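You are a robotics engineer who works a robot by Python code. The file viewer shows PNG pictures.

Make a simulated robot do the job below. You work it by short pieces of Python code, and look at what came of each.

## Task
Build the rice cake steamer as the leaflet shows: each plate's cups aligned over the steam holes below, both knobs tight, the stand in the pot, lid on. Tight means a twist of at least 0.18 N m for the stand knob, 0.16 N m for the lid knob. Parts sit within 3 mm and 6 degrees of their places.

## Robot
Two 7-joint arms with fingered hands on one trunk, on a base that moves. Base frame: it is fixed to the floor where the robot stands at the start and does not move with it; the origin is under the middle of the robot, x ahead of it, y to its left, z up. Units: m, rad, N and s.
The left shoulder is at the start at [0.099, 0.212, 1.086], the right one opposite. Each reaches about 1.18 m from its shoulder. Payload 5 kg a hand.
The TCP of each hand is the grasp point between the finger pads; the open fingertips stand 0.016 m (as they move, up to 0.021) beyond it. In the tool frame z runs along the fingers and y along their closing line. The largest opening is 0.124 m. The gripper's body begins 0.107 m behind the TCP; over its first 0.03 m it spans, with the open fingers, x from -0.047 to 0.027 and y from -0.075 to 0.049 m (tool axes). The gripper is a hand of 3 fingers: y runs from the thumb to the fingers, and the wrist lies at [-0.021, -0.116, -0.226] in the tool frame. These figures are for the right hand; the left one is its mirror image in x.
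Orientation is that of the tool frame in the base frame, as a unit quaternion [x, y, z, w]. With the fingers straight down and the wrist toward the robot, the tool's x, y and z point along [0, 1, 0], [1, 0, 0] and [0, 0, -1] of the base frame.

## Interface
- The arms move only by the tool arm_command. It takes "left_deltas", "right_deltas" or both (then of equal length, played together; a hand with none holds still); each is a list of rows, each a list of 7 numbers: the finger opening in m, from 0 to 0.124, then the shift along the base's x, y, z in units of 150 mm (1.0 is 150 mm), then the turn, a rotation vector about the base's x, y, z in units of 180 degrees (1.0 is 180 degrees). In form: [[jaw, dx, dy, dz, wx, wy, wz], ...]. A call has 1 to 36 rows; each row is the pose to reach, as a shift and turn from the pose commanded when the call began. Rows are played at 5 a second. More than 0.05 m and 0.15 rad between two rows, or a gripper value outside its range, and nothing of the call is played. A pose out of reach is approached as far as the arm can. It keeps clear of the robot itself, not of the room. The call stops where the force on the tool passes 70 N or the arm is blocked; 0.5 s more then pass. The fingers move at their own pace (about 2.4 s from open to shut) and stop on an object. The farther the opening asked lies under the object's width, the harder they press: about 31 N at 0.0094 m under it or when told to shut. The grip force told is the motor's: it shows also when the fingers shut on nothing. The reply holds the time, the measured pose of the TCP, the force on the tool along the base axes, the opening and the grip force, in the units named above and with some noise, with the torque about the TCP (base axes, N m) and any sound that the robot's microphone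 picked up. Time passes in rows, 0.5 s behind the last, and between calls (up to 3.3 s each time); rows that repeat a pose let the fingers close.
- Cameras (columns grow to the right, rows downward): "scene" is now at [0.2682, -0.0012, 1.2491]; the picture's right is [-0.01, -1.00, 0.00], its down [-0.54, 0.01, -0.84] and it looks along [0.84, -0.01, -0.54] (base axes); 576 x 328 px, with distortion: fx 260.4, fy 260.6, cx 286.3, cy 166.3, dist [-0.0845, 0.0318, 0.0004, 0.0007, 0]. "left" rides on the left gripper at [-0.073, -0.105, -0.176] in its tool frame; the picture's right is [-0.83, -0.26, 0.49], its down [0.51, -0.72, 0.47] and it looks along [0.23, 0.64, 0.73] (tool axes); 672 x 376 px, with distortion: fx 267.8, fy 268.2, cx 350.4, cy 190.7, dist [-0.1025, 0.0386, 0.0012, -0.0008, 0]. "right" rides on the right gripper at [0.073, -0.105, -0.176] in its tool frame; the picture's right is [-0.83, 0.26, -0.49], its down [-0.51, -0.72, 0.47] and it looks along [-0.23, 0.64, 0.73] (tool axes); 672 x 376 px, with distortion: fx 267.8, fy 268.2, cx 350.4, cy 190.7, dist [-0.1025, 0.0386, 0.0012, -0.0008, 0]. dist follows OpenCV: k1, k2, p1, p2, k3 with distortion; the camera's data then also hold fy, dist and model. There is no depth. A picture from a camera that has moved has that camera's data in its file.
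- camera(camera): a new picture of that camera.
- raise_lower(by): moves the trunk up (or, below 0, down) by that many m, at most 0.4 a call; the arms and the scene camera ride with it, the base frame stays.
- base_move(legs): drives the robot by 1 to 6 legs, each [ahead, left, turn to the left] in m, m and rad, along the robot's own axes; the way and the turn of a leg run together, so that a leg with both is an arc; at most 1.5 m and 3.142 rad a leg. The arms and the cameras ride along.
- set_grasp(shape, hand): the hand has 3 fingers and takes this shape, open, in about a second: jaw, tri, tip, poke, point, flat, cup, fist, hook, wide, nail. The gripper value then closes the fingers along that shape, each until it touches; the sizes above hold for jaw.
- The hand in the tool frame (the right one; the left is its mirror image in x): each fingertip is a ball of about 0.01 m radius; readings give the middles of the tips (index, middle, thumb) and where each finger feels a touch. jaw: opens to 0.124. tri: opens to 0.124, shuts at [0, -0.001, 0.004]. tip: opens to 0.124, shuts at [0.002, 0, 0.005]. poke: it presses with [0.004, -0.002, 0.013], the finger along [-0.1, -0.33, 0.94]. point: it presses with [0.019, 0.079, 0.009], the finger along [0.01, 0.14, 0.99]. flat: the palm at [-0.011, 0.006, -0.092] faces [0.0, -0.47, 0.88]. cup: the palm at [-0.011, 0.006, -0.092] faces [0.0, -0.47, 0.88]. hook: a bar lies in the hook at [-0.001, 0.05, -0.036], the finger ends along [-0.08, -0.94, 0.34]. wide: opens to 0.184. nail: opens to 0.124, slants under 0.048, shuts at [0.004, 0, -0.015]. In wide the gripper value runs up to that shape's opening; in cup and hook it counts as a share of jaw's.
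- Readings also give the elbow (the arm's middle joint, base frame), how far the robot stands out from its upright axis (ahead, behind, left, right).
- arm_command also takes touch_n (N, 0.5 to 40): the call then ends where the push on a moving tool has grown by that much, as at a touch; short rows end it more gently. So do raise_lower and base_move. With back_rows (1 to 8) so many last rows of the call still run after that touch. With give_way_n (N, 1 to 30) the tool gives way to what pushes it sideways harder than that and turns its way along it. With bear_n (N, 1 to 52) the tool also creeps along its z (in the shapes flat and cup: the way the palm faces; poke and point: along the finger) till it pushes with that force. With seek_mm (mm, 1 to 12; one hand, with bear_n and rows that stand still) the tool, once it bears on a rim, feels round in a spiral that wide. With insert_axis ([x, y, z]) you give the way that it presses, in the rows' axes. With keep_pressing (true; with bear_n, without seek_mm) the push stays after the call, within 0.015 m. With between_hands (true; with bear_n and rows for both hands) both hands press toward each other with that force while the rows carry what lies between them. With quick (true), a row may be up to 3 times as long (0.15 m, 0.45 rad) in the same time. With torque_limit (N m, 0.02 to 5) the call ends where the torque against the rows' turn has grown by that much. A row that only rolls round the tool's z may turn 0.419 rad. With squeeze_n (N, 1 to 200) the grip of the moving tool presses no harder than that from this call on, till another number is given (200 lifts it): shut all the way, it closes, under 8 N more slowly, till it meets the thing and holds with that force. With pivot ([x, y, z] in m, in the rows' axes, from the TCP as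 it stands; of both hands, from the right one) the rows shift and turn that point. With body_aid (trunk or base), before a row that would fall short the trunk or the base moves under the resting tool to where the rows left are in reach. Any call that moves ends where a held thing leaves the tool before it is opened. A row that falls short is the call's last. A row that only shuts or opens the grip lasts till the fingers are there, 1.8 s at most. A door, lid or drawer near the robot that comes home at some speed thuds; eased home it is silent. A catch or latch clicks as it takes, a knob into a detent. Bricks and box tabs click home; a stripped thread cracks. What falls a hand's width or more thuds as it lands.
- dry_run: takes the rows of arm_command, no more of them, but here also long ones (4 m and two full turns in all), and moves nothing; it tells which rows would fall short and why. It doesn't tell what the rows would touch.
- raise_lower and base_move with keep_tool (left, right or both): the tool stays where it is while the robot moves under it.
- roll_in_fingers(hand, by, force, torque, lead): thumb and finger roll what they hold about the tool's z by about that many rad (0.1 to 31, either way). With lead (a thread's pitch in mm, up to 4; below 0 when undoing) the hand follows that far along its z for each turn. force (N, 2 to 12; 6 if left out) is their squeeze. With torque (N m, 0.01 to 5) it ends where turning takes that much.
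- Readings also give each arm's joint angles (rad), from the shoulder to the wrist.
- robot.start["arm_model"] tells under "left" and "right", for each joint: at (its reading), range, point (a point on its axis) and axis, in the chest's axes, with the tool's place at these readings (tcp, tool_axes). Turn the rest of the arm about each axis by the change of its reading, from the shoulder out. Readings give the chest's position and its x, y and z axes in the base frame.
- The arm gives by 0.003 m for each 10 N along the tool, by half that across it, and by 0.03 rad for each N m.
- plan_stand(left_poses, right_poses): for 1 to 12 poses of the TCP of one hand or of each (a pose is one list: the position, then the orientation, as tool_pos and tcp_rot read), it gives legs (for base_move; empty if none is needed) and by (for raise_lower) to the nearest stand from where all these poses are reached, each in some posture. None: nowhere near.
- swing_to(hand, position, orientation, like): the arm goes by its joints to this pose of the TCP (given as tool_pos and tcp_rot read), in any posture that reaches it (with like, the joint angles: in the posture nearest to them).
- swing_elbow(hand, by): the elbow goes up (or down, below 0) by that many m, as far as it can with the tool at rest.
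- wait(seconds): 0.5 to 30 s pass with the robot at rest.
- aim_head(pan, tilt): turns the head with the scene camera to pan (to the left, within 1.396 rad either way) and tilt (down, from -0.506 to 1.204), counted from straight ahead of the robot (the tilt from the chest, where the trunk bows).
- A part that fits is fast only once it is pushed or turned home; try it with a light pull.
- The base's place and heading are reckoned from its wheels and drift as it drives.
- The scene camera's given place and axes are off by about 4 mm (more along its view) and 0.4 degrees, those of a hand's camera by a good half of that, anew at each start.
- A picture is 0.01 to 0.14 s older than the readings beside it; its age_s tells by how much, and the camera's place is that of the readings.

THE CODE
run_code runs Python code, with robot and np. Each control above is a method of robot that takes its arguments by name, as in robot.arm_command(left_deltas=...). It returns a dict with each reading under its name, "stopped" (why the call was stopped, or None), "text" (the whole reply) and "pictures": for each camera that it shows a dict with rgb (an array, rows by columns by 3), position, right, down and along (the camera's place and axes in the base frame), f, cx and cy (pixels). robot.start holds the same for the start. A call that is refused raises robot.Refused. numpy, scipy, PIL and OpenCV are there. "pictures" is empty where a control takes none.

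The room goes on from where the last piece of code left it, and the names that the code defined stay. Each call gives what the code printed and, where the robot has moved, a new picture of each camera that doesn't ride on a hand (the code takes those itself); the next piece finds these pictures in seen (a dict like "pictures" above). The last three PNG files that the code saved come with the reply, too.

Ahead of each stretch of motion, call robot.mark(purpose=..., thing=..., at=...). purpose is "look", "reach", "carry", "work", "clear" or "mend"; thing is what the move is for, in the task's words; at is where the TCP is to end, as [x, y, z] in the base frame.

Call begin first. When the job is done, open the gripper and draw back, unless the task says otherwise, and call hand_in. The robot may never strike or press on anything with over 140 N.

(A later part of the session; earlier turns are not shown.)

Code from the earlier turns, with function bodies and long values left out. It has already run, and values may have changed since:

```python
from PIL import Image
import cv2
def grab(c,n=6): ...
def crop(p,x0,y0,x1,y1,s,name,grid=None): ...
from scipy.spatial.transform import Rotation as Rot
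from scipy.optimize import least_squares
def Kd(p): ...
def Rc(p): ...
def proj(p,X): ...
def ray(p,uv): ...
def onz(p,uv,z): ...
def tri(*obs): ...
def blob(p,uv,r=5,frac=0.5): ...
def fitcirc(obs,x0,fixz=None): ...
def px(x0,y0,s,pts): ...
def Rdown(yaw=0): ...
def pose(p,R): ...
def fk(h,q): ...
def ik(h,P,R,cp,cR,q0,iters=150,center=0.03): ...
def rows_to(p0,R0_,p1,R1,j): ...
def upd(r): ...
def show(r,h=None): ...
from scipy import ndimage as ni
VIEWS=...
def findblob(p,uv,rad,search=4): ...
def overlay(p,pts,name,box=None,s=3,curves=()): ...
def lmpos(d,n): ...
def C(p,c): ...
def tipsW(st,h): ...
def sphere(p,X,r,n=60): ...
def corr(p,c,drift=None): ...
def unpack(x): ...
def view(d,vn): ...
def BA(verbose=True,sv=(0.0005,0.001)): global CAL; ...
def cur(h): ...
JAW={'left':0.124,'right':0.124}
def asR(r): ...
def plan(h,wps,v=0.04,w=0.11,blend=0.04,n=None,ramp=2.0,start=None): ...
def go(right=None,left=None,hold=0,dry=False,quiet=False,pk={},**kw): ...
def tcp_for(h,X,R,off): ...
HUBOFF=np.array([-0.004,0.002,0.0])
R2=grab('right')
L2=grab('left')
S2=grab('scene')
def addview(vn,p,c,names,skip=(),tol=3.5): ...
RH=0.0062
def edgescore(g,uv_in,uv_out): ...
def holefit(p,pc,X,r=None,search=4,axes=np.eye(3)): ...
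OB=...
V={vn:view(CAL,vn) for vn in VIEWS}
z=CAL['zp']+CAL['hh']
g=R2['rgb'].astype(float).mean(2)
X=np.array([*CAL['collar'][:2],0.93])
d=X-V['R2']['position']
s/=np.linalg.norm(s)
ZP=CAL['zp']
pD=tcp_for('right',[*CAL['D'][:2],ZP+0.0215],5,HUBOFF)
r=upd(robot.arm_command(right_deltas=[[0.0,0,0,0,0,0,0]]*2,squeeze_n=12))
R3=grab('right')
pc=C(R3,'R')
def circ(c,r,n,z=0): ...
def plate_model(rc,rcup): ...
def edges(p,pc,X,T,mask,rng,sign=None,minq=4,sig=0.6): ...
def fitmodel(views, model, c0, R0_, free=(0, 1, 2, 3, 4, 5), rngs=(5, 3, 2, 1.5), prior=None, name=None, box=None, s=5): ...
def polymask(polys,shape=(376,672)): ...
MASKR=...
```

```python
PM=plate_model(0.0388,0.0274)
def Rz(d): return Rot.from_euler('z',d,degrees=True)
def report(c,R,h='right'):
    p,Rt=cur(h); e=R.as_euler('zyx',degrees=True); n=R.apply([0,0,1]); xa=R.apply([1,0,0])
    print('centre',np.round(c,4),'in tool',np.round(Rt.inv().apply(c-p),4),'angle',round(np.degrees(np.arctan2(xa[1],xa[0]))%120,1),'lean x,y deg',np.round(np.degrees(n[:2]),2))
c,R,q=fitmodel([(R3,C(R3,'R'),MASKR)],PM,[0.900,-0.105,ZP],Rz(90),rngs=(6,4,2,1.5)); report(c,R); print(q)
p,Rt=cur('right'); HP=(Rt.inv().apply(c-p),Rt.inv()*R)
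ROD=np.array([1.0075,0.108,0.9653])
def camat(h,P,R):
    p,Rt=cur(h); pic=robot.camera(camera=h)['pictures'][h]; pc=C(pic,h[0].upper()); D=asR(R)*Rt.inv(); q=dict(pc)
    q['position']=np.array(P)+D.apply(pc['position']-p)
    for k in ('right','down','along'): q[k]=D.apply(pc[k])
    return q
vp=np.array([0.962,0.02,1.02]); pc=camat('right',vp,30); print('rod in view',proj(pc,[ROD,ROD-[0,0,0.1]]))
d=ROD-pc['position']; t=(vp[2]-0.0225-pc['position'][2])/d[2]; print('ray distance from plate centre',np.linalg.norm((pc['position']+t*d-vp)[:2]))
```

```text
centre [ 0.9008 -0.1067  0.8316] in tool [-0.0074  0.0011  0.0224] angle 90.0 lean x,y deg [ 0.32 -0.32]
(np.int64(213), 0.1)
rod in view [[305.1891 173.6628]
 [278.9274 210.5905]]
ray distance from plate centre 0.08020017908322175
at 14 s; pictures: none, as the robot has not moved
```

```python
p,Rt=cur('right')
W=[(p+[0,0,0.05],5),(np.array([0.935,-0.04,0.99]),20),(vp,30)]
go(right=W,dry=True)
robot.mark(purpose='carry',thing='first plate',at=[1.005,0.114,0.872])
r=go(right=W,pk=dict(v=0.03))
R4=grab('right'); L4=grab('left'); S4=grab('scene')
p,Rt=cur('right')
c,R,q=fitmodel([(R4,C(R4,'R'),MASKR)],PM,p+Rt.apply(HP[0]),Rt*HP[1],rngs=(6,4,2,1.5),name='a.png'); report(c,R); print(q)
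overlay(R4,list(proj(C(R4,'R'),[ROD,CAL['collar']])),'b.png',(255,150,335,230),12)
Image.fromarray(L4['rgb']).resize((1344,752),Image.LANCZOS).save('l.png')
```

```text
8 rows every row is in reach
right fingertips at the last pose, as now bent (base frame): [[0.962, 0.03, 1.015], [0.984, 0.014, 1.015], [0.949, 0.014, 1.016]]
t 16.6 stopped None
right [0.9624, 0.0208, 1.0198] rpy [ 0.   0.4 29.5] F [0.3, -0.1, -0.1] T [0.02, 0.0, 0.01] w 0.0057 g 12.4 
   q [1.911, 0.375, -1.154, 1.599, -2.124, 1.384, -2.541] el [0.6696, -0.4194, 1.1019] tips [[0.0073, 0.0028, 0.0026], [-0.0152, 0.0154, 0.0041], [0.0007, -0.0132, 0.0031]]
  >> right_touch: [[0.0017, 0.0008, 0.0035], [-0.0128, 0.0101, 0.0058], [-0.0027, -0.0048, 0.0023]]
  >> right joints allow a turn about the tool's z of: [2.793, -0.349]
centre [0.967  0.0149 0.9972] in tool [-0.0074  0.0013  0.0226] angle 112.6 lean x,y deg [ 2.88 -1.33]
(np.int64(200), 0.16)
at 17 s; pictures: scene, a.png, b.png, l.png
```

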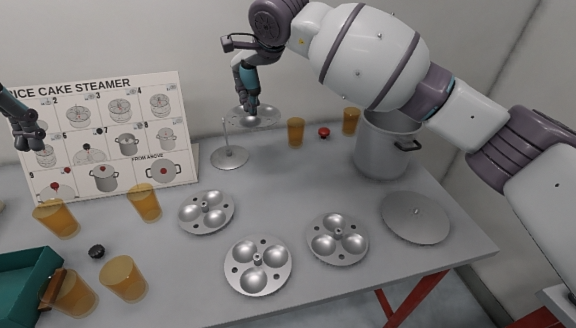

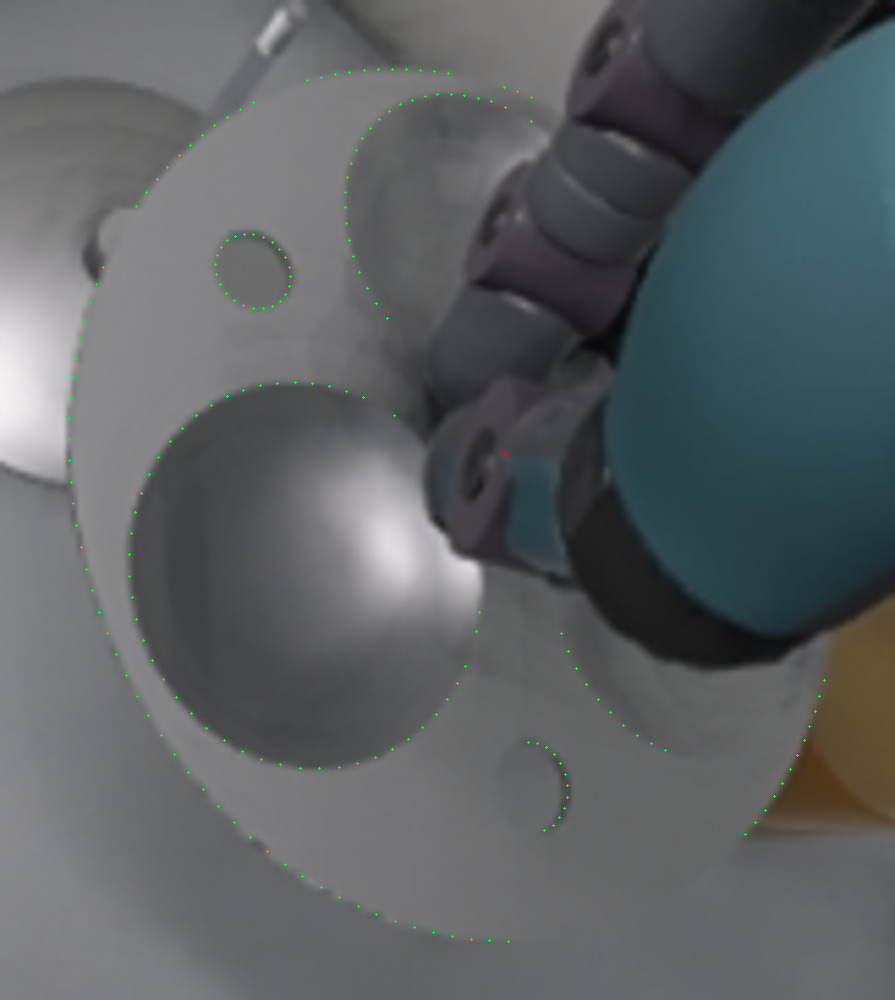

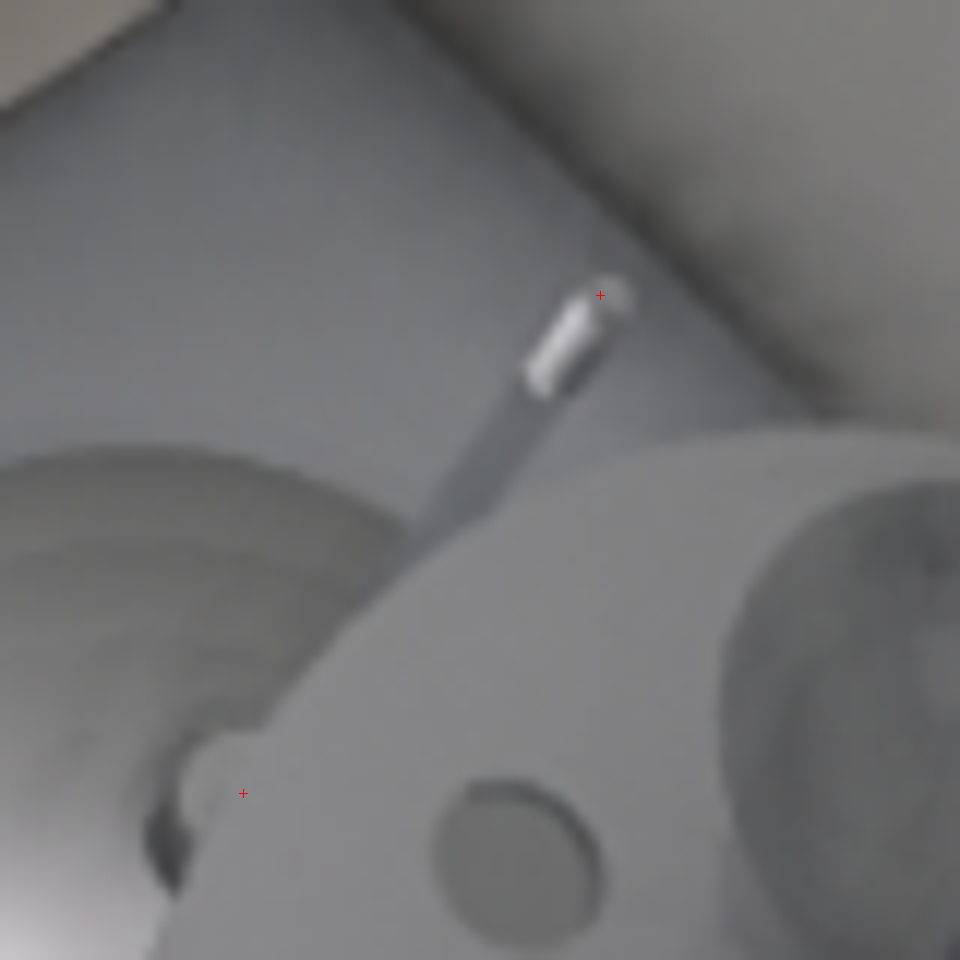

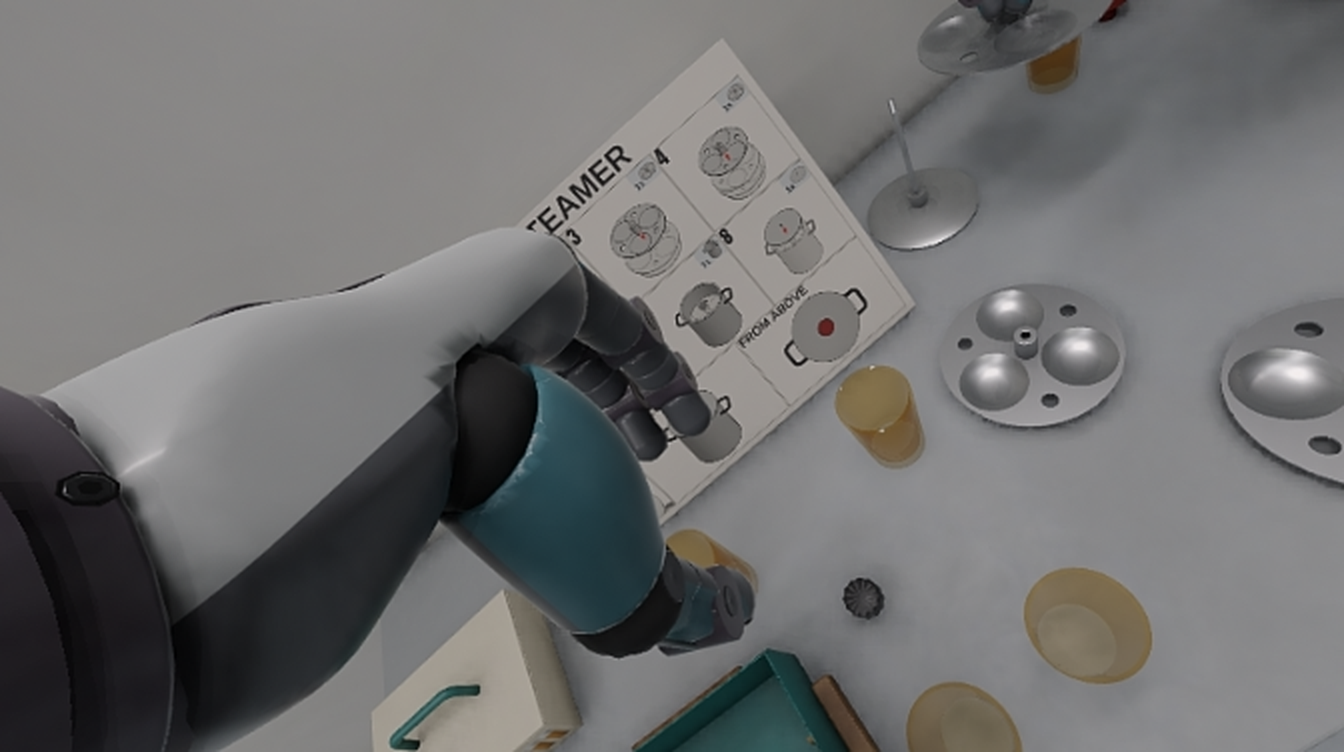

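```python
VIEWS['R4']=(R4,'R',1); OB.append(('R4','rodtop',np.array(px(255,150,12,[(607,298)])[0])))
e=BA(False); print(CAL['rodtop'],CAL['collar'],CAL['R'],CAL['vR4'])
# rod tip as the right camera sees it from here
ROD=onz(C(R4,'R'),px(255,150,12,[(607,298)]),CAL['rodtop'][2])[0]; print('rod by R4',ROD)
p,Rt=cur('right')
c,R,q=fitmodel([(R4,C(R4,'R'),MASKR)],PM,c,R,rngs=(2,1.5)); report(c,R)
HP=(Rt.inv().apply(c-p),Rt.inv()*R)
def tool_for(HP,centre,ang,near):
    best=min((Rz(ang+120*k)*HP[1].inv() for k in range(3)),key=lambda R:(R*asR(near).inv()).magnitude())
    return np.array(centre)-best.apply(HP[0]),best
TH=112.0
P1,Rt1=tool_for(HP,[ROD[0],ROD[1],ROD[2]+0.02],TH,30); P2=P1-[0,0,0.013]
print(P2,(Rt1*Rdown(0).inv()).as_euler('xyz',degrees=True))
r=go(right=[(P1+[0,0,0.005],Rt1),(P2,Rt1)],pk=dict(v=0.022,blend=0.008))
R5=grab('right'); L5=grab('left'); S5=grab('scene')
p,Rt=cur('right')
c,R,q=fitmodel([(R5,C(R5,'R'),MASKR)],PM,p+Rt.apply(HP[0]),Rt*HP[1],rngs=(5,3,2,1.5),name='a.png'); report(c,R); print(q,'offset mm',(c-ROD)*1000)
```

```text
[1.008  0.1078 0.9653] [1.0072 0.1085 0.8481] [ 0.0023  0.0006 -0.0025 -0.0043  0.0013 -0.0012] [-0.0001 -0.0001 -0.      0.0001 -0.0001  0.    ]
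rod by R4 [1.008  0.1076 0.9653]
centre [0.9671 0.015  0.9972] in tool [-0.0073  0.0014  0.0226] angle 112.6 lean x,y deg [ 2.88 -1.32]
[1.0023 0.114  0.9945] [-2.5467 -1.4434 28.8621]
t 18.7 stopped None
right [1.0031, 0.1124, 0.9921] rpy [-2.5 -1.6 29.1] F [-1.0, 0.0, -1.9] T [-0.02, 0.04, -0.03] w 0.0039 g 11.8 
   q [1.927, 0.182, -1.22, 1.391, -2.239, 1.309, -2.531] el [0.6908, -0.3277, 1.1032] tips [[0.0079, 0.0031, 0.0032], [-0.016, 0.0153, 0.0048], [0.0007, -0.0132, 0.0031]]
  >> right_touch: [[0.0011, 0.001, 0.0044], [-0.013, 0.0086, 0.0034], [-0.0038, -0.005, 0.0026]]
  >> right joints allow a turn about the tool's z of: [2.094, -0.349]
centre [1.0092 0.1064 0.9711] in tool [-0.0072  0.0018  0.0214] angle 110.1 lean x,y deg [-1.4   2.43]
(np.int64(210), 0.16) offset mm [ 1.129  -1.1584  5.8298]
at 19 s; pictures: scene, a.png
```

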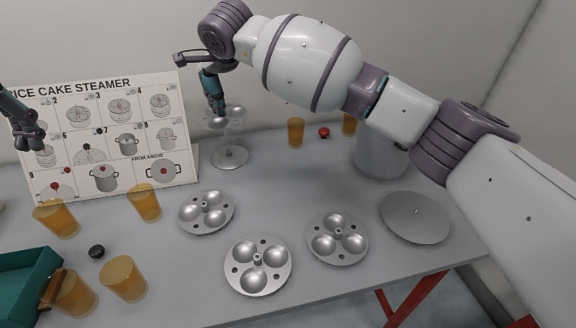

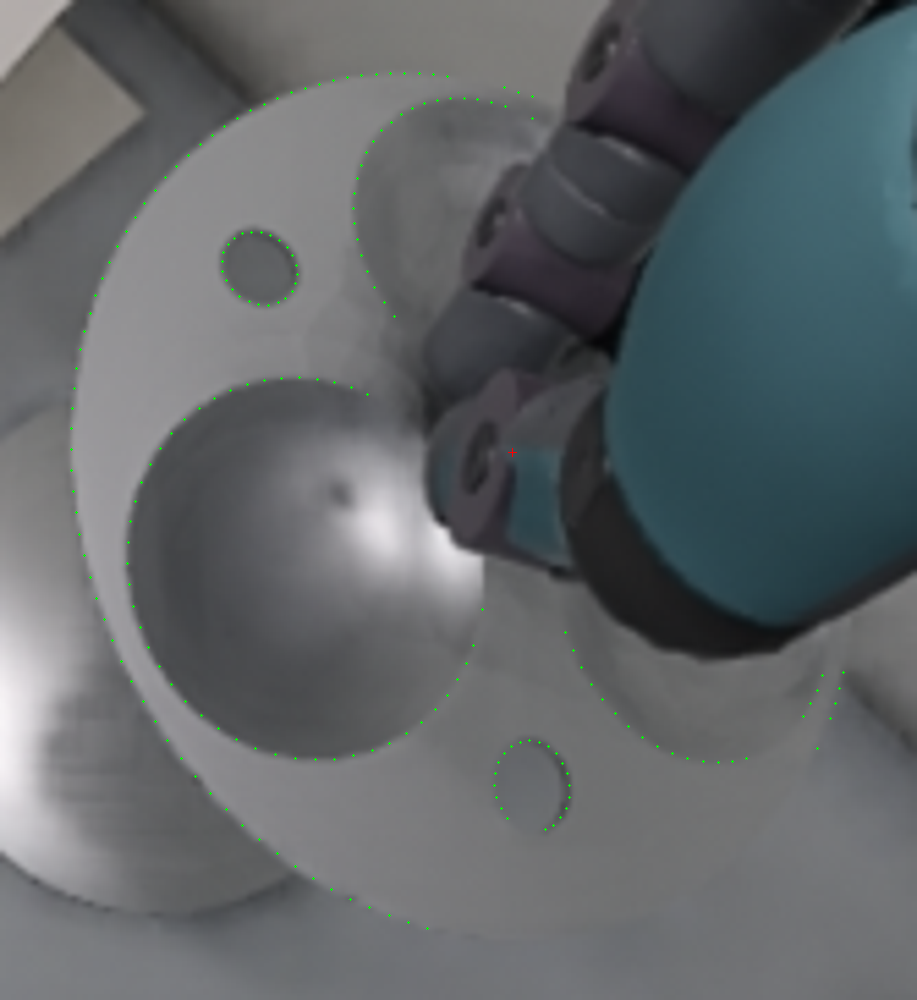

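```python
r=upd(robot.wait(seconds=0.6)); show(r,'right')
R5=grab('right'); L5=grab('left'); S5=grab('scene')
p,Rt=cur('right')
c,R,q=fitmodel([(R5,C(R5,'R'),MASKR)],PM,c,R,rngs=(3,2,1.5)); report(c,R); print(q,'offset mm',(c-ROD)*1000)
a=overlay(L5,list(proj(V['L2'],[ROD,CAL['collar']])),'b.png',(400,0,510,135),7)
b=overlay(L4,list(proj(V['L2'],[ROD,CAL['collar']])),'b.png',(400,0,510,135),7)
Image.fromarray(np.hstack([np.array(a),np.array(b)])).save('b.png')
a=overlay(S5,list(proj(C(S5,'S'),[ROD,CAL['collar']])),'c.png',(190,85,265,180),10)
b=overlay(S2,list(proj(C(S2,'S'),[ROD,CAL['collar']])),'c.png',(190,85,265,180),10)
Image.fromarray(np.hstack([np.array(a),np.array(b)])).save('c.png')
```

```text
t 19.3 stopped None
right [1.003, 0.1125, 0.9923] rpy [-2.5 -1.6 29.1] F [0.4, -0.1, -1.0] T [-0.01, 0.01, -0.02] w 0.0039 g 11.9 
   q [1.927, 0.182, -1.22, 1.391, -2.239, 1.309, -2.531] el [0.6908, -0.3277, 1.1032] tips [[0.0079, 0.0031, 0.0032], [-0.016, 0.0153, 0.0048], [0.0007, -0.0132, 0.0031]]
  >> left_mean force: [0.07, -0.02, 0.42]
  >> right_mean force: [0.08, 0.15, -0.52]
  >> right_touch: [[0.0011, 0.0009, 0.0043], [-0.0126, 0.0093, 0.0047], [-0.0036, -0.0048, 0.0028]]
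centre [1.0092 0.1066 0.9712] in tool [-0.0073  0.0019  0.0215] angle 110.1 lean x,y deg [-1.47  2.42]
(np.int64(209), 0.15) offset mm [ 1.1804 -1.0297  5.9491]
at 19 s; pictures: scene, b.png, c.png
```

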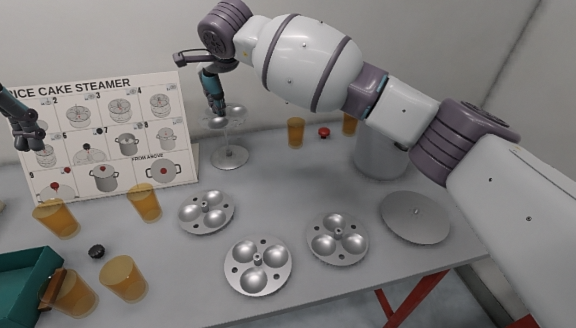

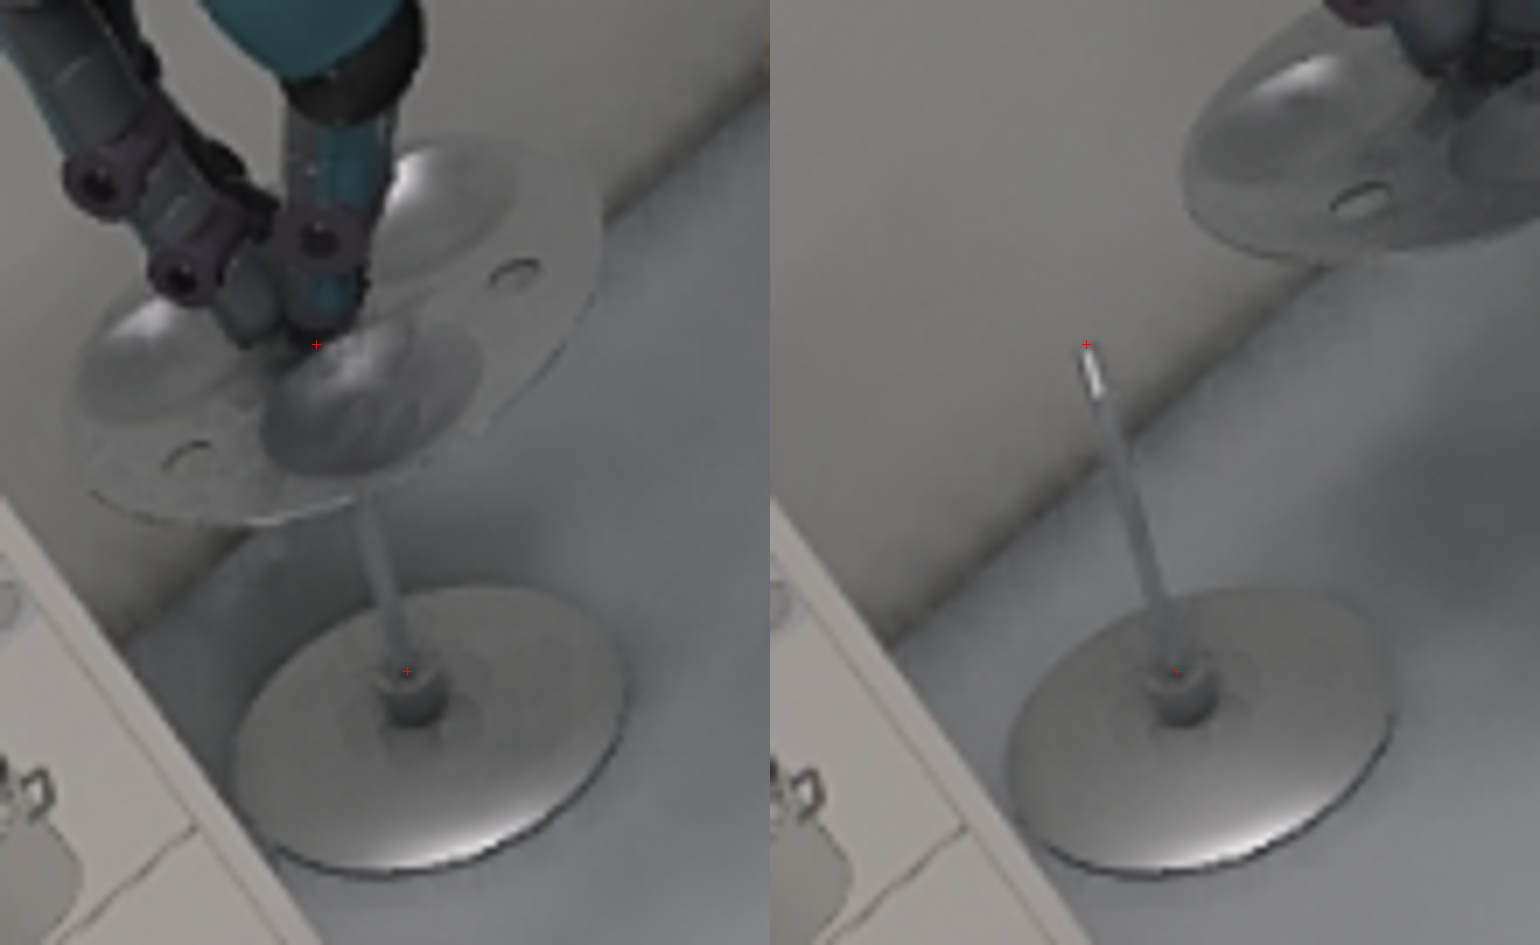

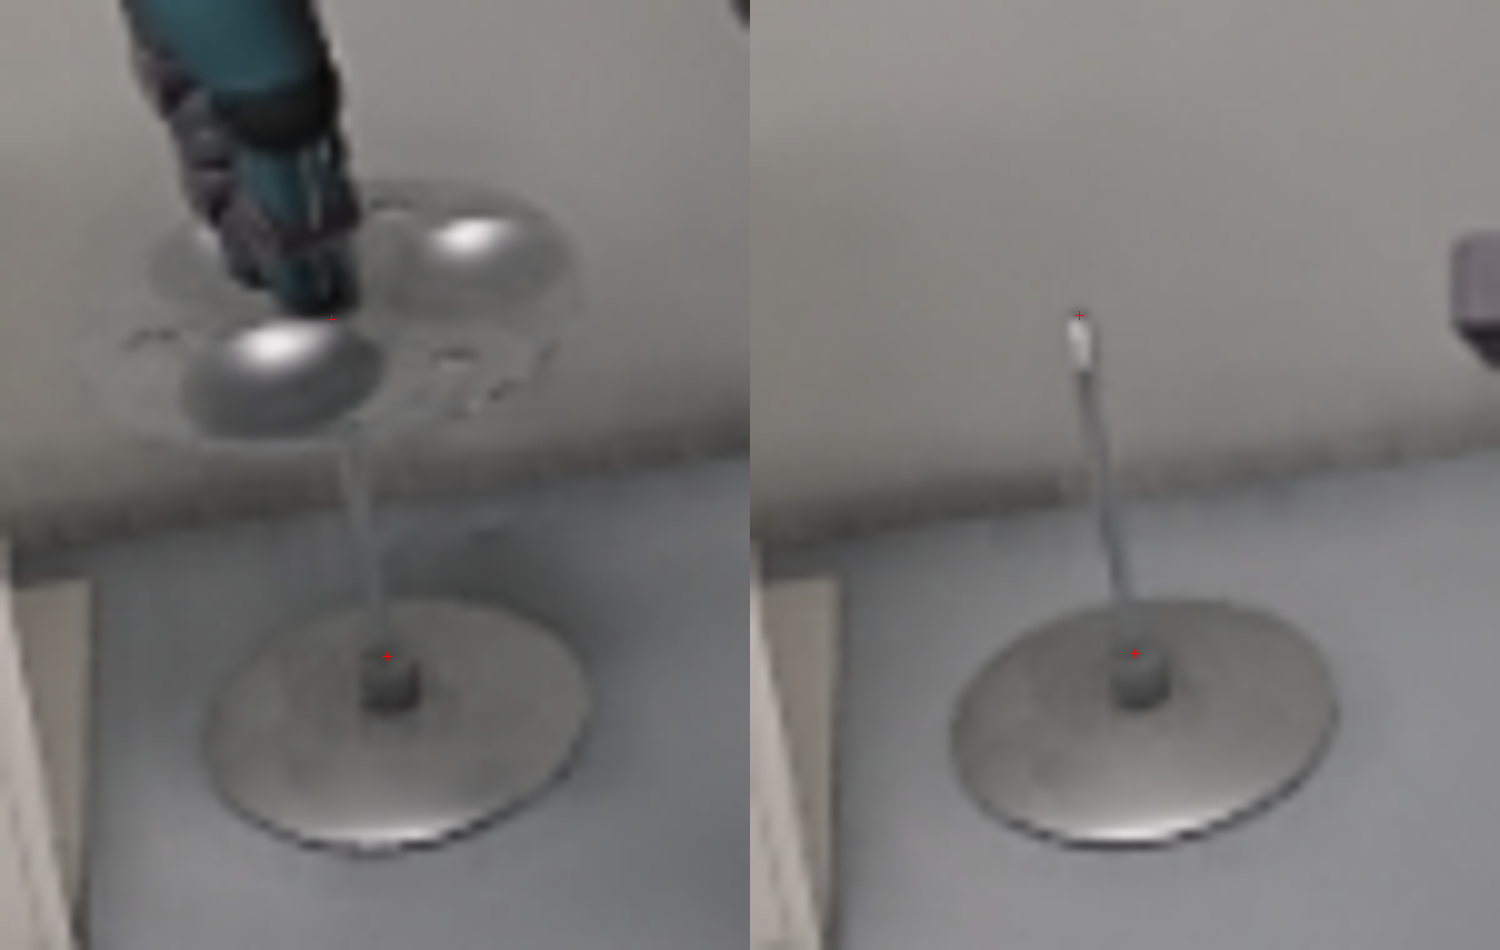

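```python
c2,R2_,q=fitmodel([(R5,C(R5,'R'),MASKR),(L5,V['L2'],None)],PM,c,R,rngs=(2,1.5)); report(c2,R2_); print(q)
HP=(Rt.inv().apply(c-p),Rt.inv()*R)
TH=110.0
P1,Rt1=tool_for(HP,[ROD[0],ROD[1],ROD[2]+0.005],TH,30)
r=go(right=[(P1,Rt1)],pk=dict(n=2))
R5=grab('right',3); p,Rt=cur('right')
c,R,q=fitmodel([(R5,C(R5,'R'),MASKR)],PM,p+Rt.apply(HP[0]),Rt*HP[1],rngs=(5,3,2,1.5)); report(c,R); print(q,'offset mm',(c-ROD)*1000)
d=ROD-c
if np.linalg.norm(d[:2])<0.0015:
    rows=[[0,d[0]/0.15,d[1]/0.15,-z/0.15,0,0,0] for z in (0.001,0.003,0.005,0.007,0.009,0.012,0.015,0.018)]
    r=upd(robot.arm_command(right_deltas=rows,touch_n=2.5)); show(r,'right')
    R6=grab('right',3); p,Rt=cur('right')
    c,R,q=fitmodel([(R6,C(R6,'R'),MASKR)],PM,p+Rt.apply(HP[0]),Rt*HP[1],rngs=(5,3,2,1.5),name='a.png'); report(c,R); print(q,'offset mm',(c-ROD)*1000)
```

```text
centre [1.0092 0.1065 0.971 ] in tool [-0.0073  0.0019  0.0217] angle 110.1 lean x,y deg [-1.27  2.24]
(np.int64(479), 0.16)
t 20.1 stopped None
right [1.0017, 0.1128, 0.9921] rpy [ 0.2 -1.7 29. ] F [0.1, -0.2, -1.0] T [0.0, 0.02, 0.03] w 0.005 g 12.5 
   q [1.913, 0.192, -1.201, 1.393, -2.215, 1.292, -2.529] el [0.6886, -0.3338, 1.0973] tips [[0.0082, 0.0023, 0.0028], [-0.016, 0.0159, 0.0047], [0.0, -0.0129, 0.0036]]
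  >> right_touch: [[0.0008, 0.0013, 0.0029], [-0.0121, 0.0098, 0.0045], [-0.0038, -0.0054, 0.0033]]
  >> right joints allow a turn about the tool's z of: [2.094, -0.349]
centre [1.0078 0.1064 0.971 ] in tool [-0.0086  0.0016  0.0212] angle 111.1 lean x,y deg [ 0.02 -0.75]
(np.int64(197), 0.17) offset mm [-0.2496 -1.1928  5.6876]
t 22.1 stopped None
right [1.0022, 0.1145, 0.9756] rpy [ 0.2 -1.6 29. ] F [0.2, 0.0, -1.4] T [-0.03, -0.01, 0.02] w 0.0051 g 11.9 
   q [1.895, 0.194, -1.213, 1.395, -2.229, 1.274, -2.522] el [0.6874, -0.3373, 1.0906] tips [[0.0082, 0.0023, 0.0028], [-0.016, 0.0159, 0.0047], [0.0, -0.0129, 0.0036]]
  >> right_touch: [[0.0015, 0.0003, 0.0027], [-0.0132, 0.0103, 0.0041], [-0.0036, -0.0052, 0.0032]]
  >> right joints allow a turn about the tool's z of: [2.094, -0.349]
centre [1.008  0.1075 0.9531] in tool [-0.009   0.001   0.0225] angle 111.0 lean x,y deg [ 0.16 -0.69]
(np.int64(206), 0.15) offset mm [ -0.044   -0.0591 -12.1417]
at 22 s; pictures: scene, a.png
```

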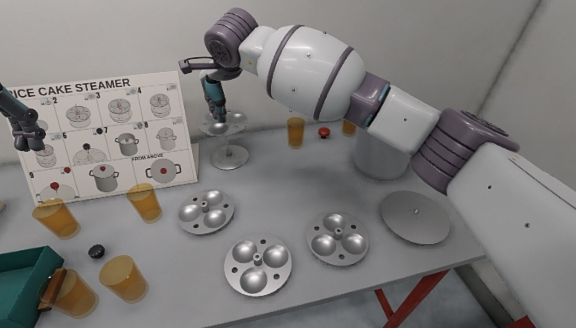

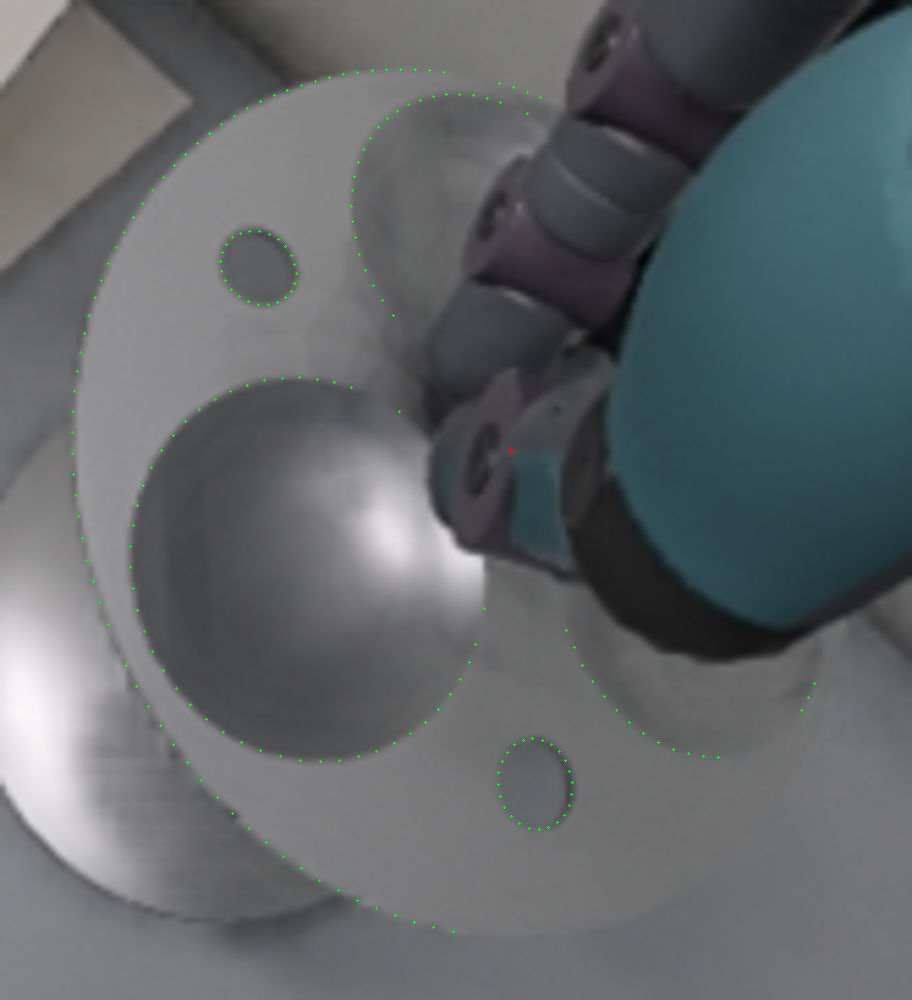

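```python
zs=np.r_[0.005,np.arange(0.015,0.096,0.01),0.099,0.102,0.105]
rows=[[0,0,0,-z/0.15,0,0,0] for z in zs]
r=upd(robot.arm_command(right_deltas=rows,touch_n=3.5)); show(r,'right')
R6=grab('right',3); p,Rt=cur('right')
c,R,q=fitmodel([(R6,C(R6,'R'),MASKR)],PM,p+Rt.apply([-0.009,0.001,0.022]),R,rngs=(5,3,2,1.5),name='a.png'); report(c,R); print(q,'offset mm',(c-ROD)*1000)
L6=grab('left'); overlay(L6,list(proj(V['L2'],[ROD,CAL['collar']])),'b.png',(400,0,510,135),7)
```

```text
t 27.3 stopped stopped in row 13 (right hand): the force on the tool changed by as much as was asked; the commanded pose now lies on the row's line, as far along as the tool got
right [1.0012, 0.1121, 0.8719] rpy [ 0.2 -1.6 29. ] F [0.4, 0.1, 1.1] T [-0.04, 0.02, 0.01] w 0.0053 g 11.8 
   q [1.785, 0.202, -1.271, 1.377, -2.32, 1.162, -2.506] el [0.6714, -0.3392, 1.041] tips [[0.0082, 0.0023, 0.0028], [-0.016, 0.0159, 0.0047], [-0.0005, -0.0136, 0.0028]]
  >> right_touch: [[0.0003, 0.0005, 0.0034], [-0.0129, 0.0098, 0.0035], [-0.0046, -0.0052, 0.0027]]
  >> right joints allow a turn about the tool's z of: [2.094, -0.349]
  >> stopped in row 13 (right hand): the force on the tool changed by as much as was asked; the commanded pose now lies on the row's line, as far along as the tool got
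centre [1.0072 0.1061 0.8494] in tool [-0.0083  0.0017  0.0226] angle 114.2 lean x,y deg [-0.31 -0.02]
(np.int64(234), 0.1) offset mm [  -0.8008   -1.5144 -115.8869]
at 27 s; pictures: scene, a.png, b.png
```

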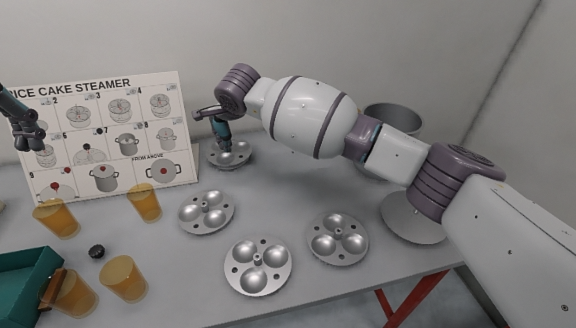

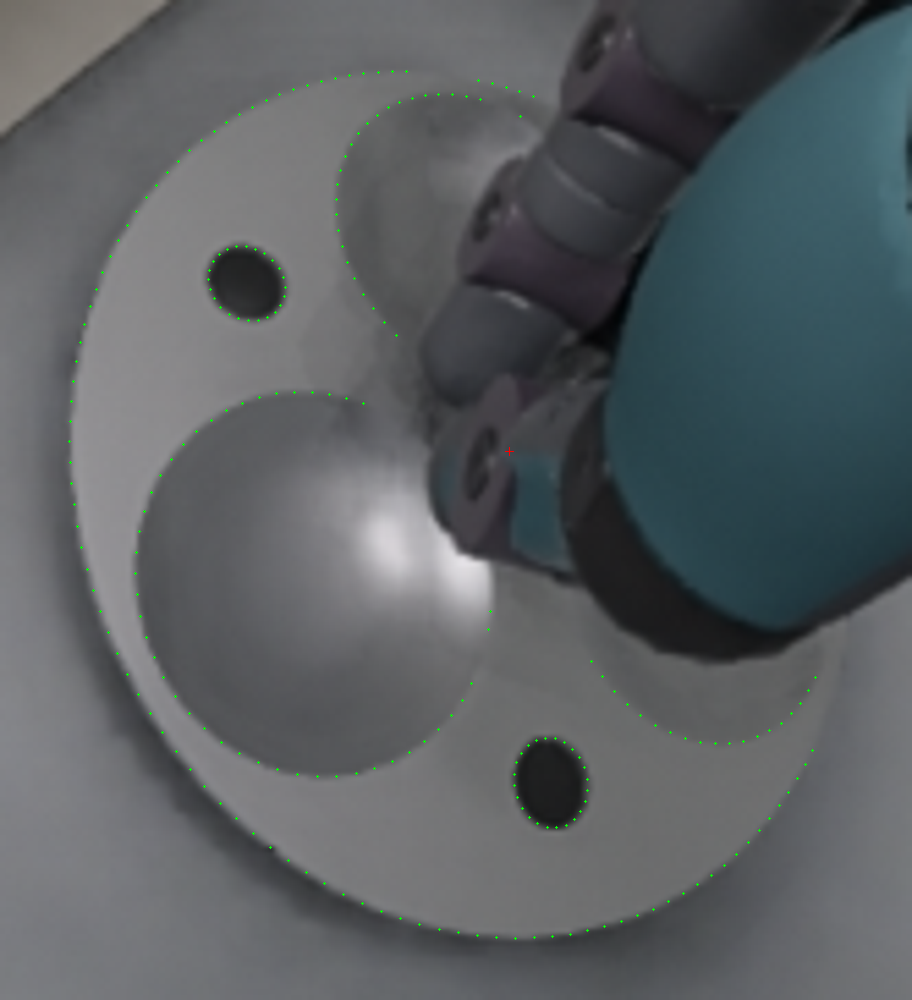

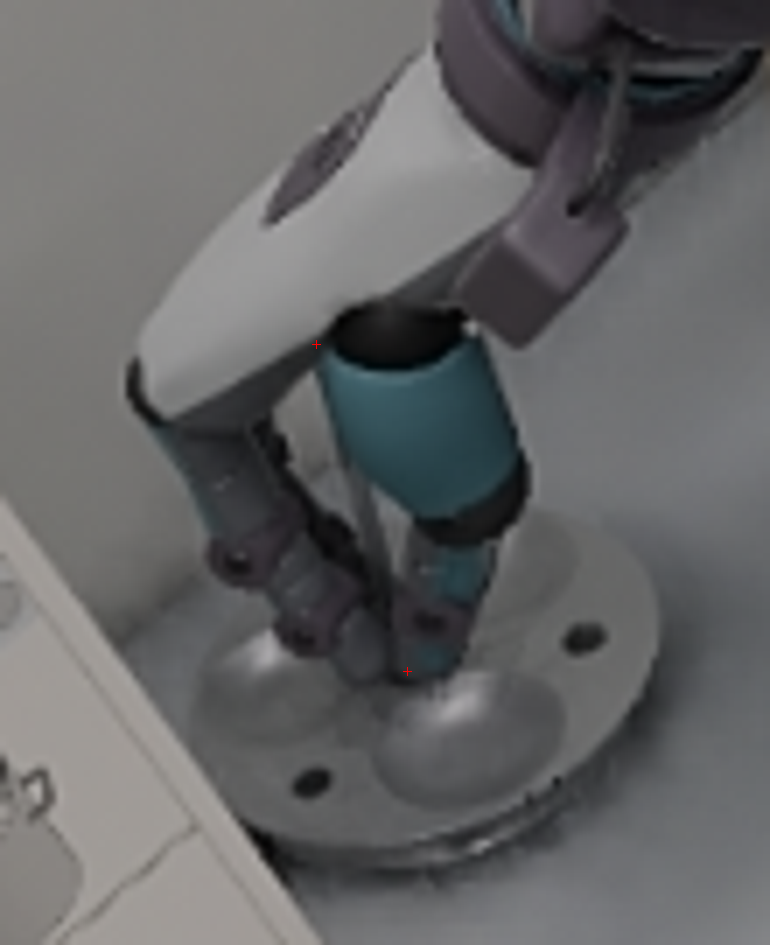

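```python
p,Rt=cur('right')
robot.mark(purpose='clear',thing='first plate',at=list(map(float,p+[0,0,0.13])))
r=upd(robot.arm_command(right_deltas=[[0.04,0,0,0,0,0,0]])); JAW['right']=0.04; show(r,'right')
R7=grab('right',3)
c,R,q=fitmodel([(R7,C(R7,'R'),MASKR)],PM,c,R,rngs=(5,3,2,1.5)); report(c,R); print(q)
pA=tcp_for('right',[*CAL['A'][:2],ZP+0.0215],20,HUBOFF)
W=[(p+[0,0,0.135],29),(np.array([0.90,0.105,1.02]),25),(pA+[0,0,0.06],20,0.05)]
go(right=W,dry=True)
robot.mark(purpose='reach',thing='second plate',at=list(map(float,pA)))
r=go(right=W,pk=dict(blend=0.02))
R8=grab('right'); L8=grab('left'); S8=grab('scene')
Image.fromarray(R8['rgb']).resize((1344,752),Image.LANCZOS).save('r.png')
c,R,q=fitmodel([(L8,V['L2'],None),(S8,C(S8,'S'),None)],PM,c,R,rngs=(3,2,1.5),name='a.png'); report(c,R); print(q)
```

```text
t 29.0 stopped None
right [1.0013, 0.1121, 0.8717] rpy [ 0.2 -1.7 28.9] F [0.4, -0.4, 0.5] T [0.01, 0.0, 0.0] w 0.0388 g 0.0 
   q [1.785, 0.202, -1.271, 1.377, -2.32, 1.162, -2.506] el [0.671, -0.3406, 1.0373] tips [[0.0083, 0.0293, 0.0053], [-0.0155, 0.0297, 0.0051], [-0.0008, -0.032, 0.0037]]
  >> left_mean force: [0.1, -0.11, 0.08]
  >> right_mean force: [0.08, 0.27, 0.32]
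  >> right joints allow a turn about the tool's z of: [2.094, -0.349]
centre [1.0072 0.106  0.8493] in tool [-0.0083  0.0015  0.0225] angle 115.3 lean x,y deg [-0.24 -0.12]
(np.int64(217), 0.11)
12 rows every row is in reach
right fingertips at the last pose, as now bent (base frame): [[0.811, 0.156, 0.908], [0.82, 0.134, 0.908], [0.758, 0.127, 0.909]]
t 31.9 stopped None
right [0.7851, 0.1387, 0.9139] rpy [-0.1  0.1 19.8] F [-0.6, 0.0, 0.5] T [0.0, -0.03, 0.0] w 0.0489 g 0.1 
   q [1.791, 0.23, -1.339, 1.927, -2.431, 1.599, -1.957] el [0.6716, -0.3518, 1.0383] tips [[0.0097, 0.0352, 0.0043], [-0.0161, 0.0348, 0.0055], [0.0006, -0.0359, 0.0033]]
  >> right joints allow a turn about the tool's z of: [5.585, -0.873]
centre [1.0074 0.1067 0.8486] in tool [-0.1053  0.1985  0.0651] angle 115.1 lean x,y deg [-1.07 -0.19]
(np.int64(332), 0.19)
at 32 s; pictures: scene, r.png, a.png
```

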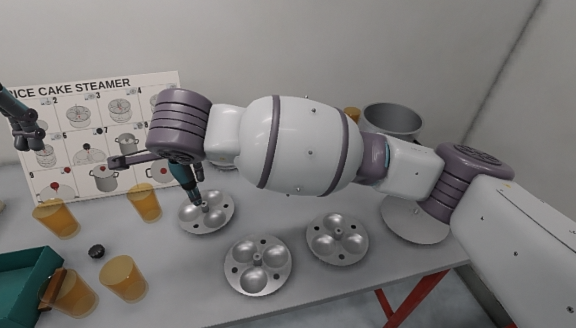

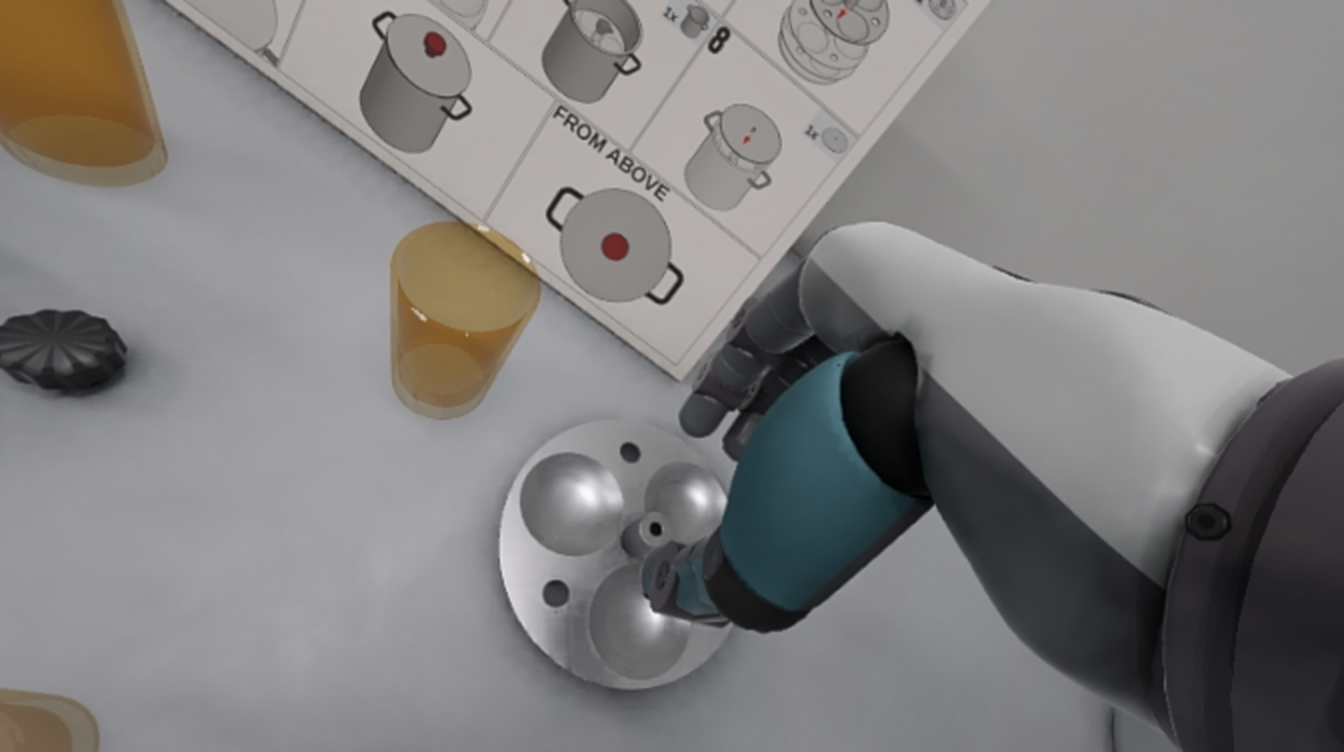

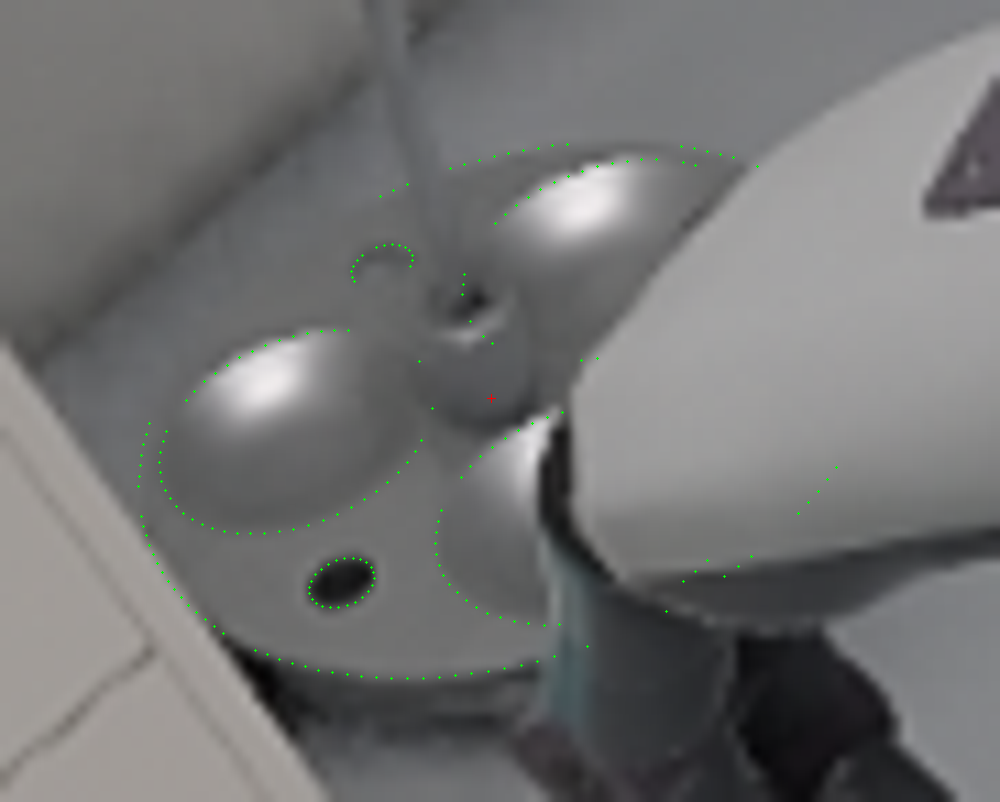

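```python
ANG=[115.2]
MASKR_open=polymask([[(336,200),(340,222),(362,232),(362,258),(352,268),(322,270),(317,290),(324,310),(365,318),(390,320),(672,376),(672,0),(400,100),(362,150)]])
def fit_table_plate(k,pic):
    c,R,q=fitmodel([(pic,C(pic,'R'),MASKR_open)],PM,[*CAL[k][:2],ZP],Rot.from_euler('z',CAL[k][2]),free=(0,1,5),rngs=(4,2,1.5)); print('table plate',k,'shift mm',(c[:2]-CAL[k][:2])*1000,q); report(c,R); return c,R
def fit_held(HP,name=None,n=3,rngs=(6,4,2,1.5)):
    pic=grab('right',n); p,Rt=cur('right')
    c,R,q=fitmodel([(pic,C(pic,'R'),MASKR)],PM,p+Rt.apply(HP[0]),Rt*HP[1],rngs=rngs,name=name); report(c,R); print('   fit',q,'from rod mm',np.round((c-ROD)*1000,1))
    return (Rt.inv().apply(c-p),Rt.inv()*R),c,R,pic
HUBOFF=np.array([-0.005,0.0015,0])
def pick_plate(c,R,yaw):
    P=tcp_for('right',[c[0],c[1],ZP+0.0215],yaw,HUBOFF)
    go(right=[(P,yaw,0.04)],pk=dict(v=0.025),quiet=True)
    r=upd(robot.arm_command(right_deltas=[[0.0,0,0,0,0,0,0]]*2,squeeze_n=12)); JAW['right']=0.0; show(r,'right')
    p,Rt=cur('right'); return fit_held((np.array([-0.007,0.001,p[2]-ZP]),Rt.inv()*R))[0]
cA,RA=fit_table_plate('A',R8)
HP=pick_plate(cA,RA,20)
# pause point from where the rod tip shows beside the plate
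for vp in ([0.915,0.085,1.02],[0.93,0.05,1.02],[0.90,0.11,1.02]):
    vp=np.array(vp); pc=camat('right',vp,29); d=ROD-pc['position']; t=(vp[2]-0.0225-pc['position'][2])/d[2]; print(vp,proj(pc,ROD),np.linalg.norm((pc['position']+t*d-vp)[:2]))
```

```text
table plate A shift mm [1.7542 0.2281] (np.int64(257), 0.11)
centre [0.7914 0.1334 0.8315] in tool [-0.0071  0.0043  0.0824] angle 45.8 lean x,y deg [0. 0.]
t 35.3 stopped None
right [0.7892, 0.1386, 0.8537] rpy [-0.   0.3 19.8] F [0.0, 1.0, -0.7] T [0.03, 0.0, 0.01] w 0.0068 g 8.7 
   q [1.724, 0.244, -1.393, 1.901, -2.512, 1.527, -1.955] el [0.6583, -0.3581, 1.0058] tips [[0.0089, 0.0084, 0.0043], [-0.0158, 0.0142, 0.0051], [0.001, -0.0155, 0.0036]]
  >> left_mean force: [-0.21, -0.03, -0.06]
  >> right_mean force: [-0.06, 0.1, 0.11]
  >> right_touch: [[0.0018, 0.0042, 0.0037], [-0.0128, 0.0074, 0.0042], [-0.0023, -0.0075, 0.0034]]
  >> right joints allow a turn about the tool's z of: [5.061, -0.873]
centre [0.7916 0.1312 0.8312] in tool [-0.0077 -0.0002  0.0226] angle 41.9 lean x,y deg [-0.02  0.  ]
   fit (np.int64(194), 0.11) from rod mm [-216.4   23.6 -134.1]
[0.915 0.085 1.02 ] [[364.0265 201.7637]] 0.0657118644873008
[0.93 0.05 1.02] [[338.4423 183.1334]] 0.07095590596882714
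[0.9  0.11 1.02] [[383.5425 213.0237]] 0.07526838265570769
at 35 s; pictures: scene
```

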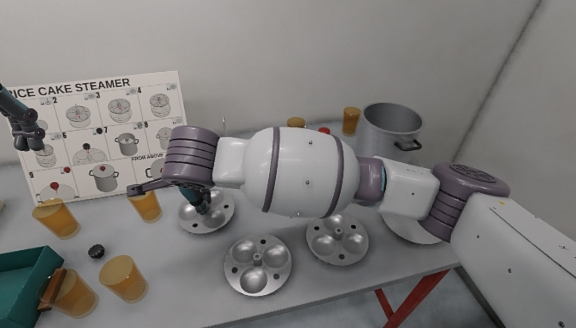

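```python
def tipshift(ref,new,pcr,pcn,X,h=5):
    # sub-pixel shift of the rod tip patch between two pictures of (nearly) the same camera pose
    u=proj(pcr,X-[0,0,0.006])[0]; un=proj(pcn,X-[0,0,0.006])[0]; yy,xx=np.mgrid[-h:h+1,-h:h+1]
    ga=ni.gaussian_filter(ref['rgb'].astype(float).mean(2),0.7); gb=ni.gaussian_filter(new['rgb'].astype(float).mean(2),0.7)
    a=ni.map_coordinates(ga,[u[1]+yy,u[0]+xx],order=3); a=a-a.mean()
    def res(d):
        b=ni.map_coordinates(gb,[un[1]+yy+d[1],un[0]+xx+d[0]],order=3); b=b-b.mean(); return (b*np.linalg.norm(a)/np.linalg.norm(b)-a).ravel()
    r=min((least_squares(res,x0,diff_step=None,x_scale=0.1) for x0 in ([.01,.01],[1.5,0],[-1.5,0],[0,1.5],[0,-1.5])),key=lambda r:r.cost)
    return onz(pcn,un+r.x,X[2]-0.006)[0]-(X-[0,0,0.006]),r.x,np.sqrt(2*r.cost)/np.linalg.norm(a)
ROD0=ROD.copy()
def rodcheck():
    Ln=grab('left',6); Sn=grab('scene',6)
    a=tipshift(L2,Ln,C(L2,'L'),C(Ln,'L'),ROD0); b=tipshift(S2,Sn,C(S2,'S'),C(Sn,'S'),ROD0)
    print('rod shift by left mm',np.round(a[0]*1000,2),np.round(a[1],2),round(a[2],2),'| by scene',np.round(b[0]*1000,2),np.round(b[1],2),round(b[2],2)); return Ln,Sn
Ln,Sn=rodcheck()
a=overlay(Ln,list(proj(V['L2'],[ROD])),'b.png',(430,35,470,75),16)
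b=overlay(L2,list(proj(V['L2'],[ROD])),'b.png',(430,35,470,75),16)
Image.fromarray(np.hstack([np.array(a),np.array(b)])).save('b.png')
print(Ln['position'],L2['position'],Ln['along'],L2['along'])
```

```text
rod shift by left mm [-0.51 -0.44  0.  ] [ 0.35 -0.03] 0.42 | by scene [-4.42 -1.51  0.  ] [0.26 0.82] 0.47
[0.561  0.2773 1.2739] [0.5609 0.2773 1.2738] [ 0.6427  0.2327 -0.7298] [ 0.6429  0.2327 -0.7297]
at 35 s; pictures: b.png
```

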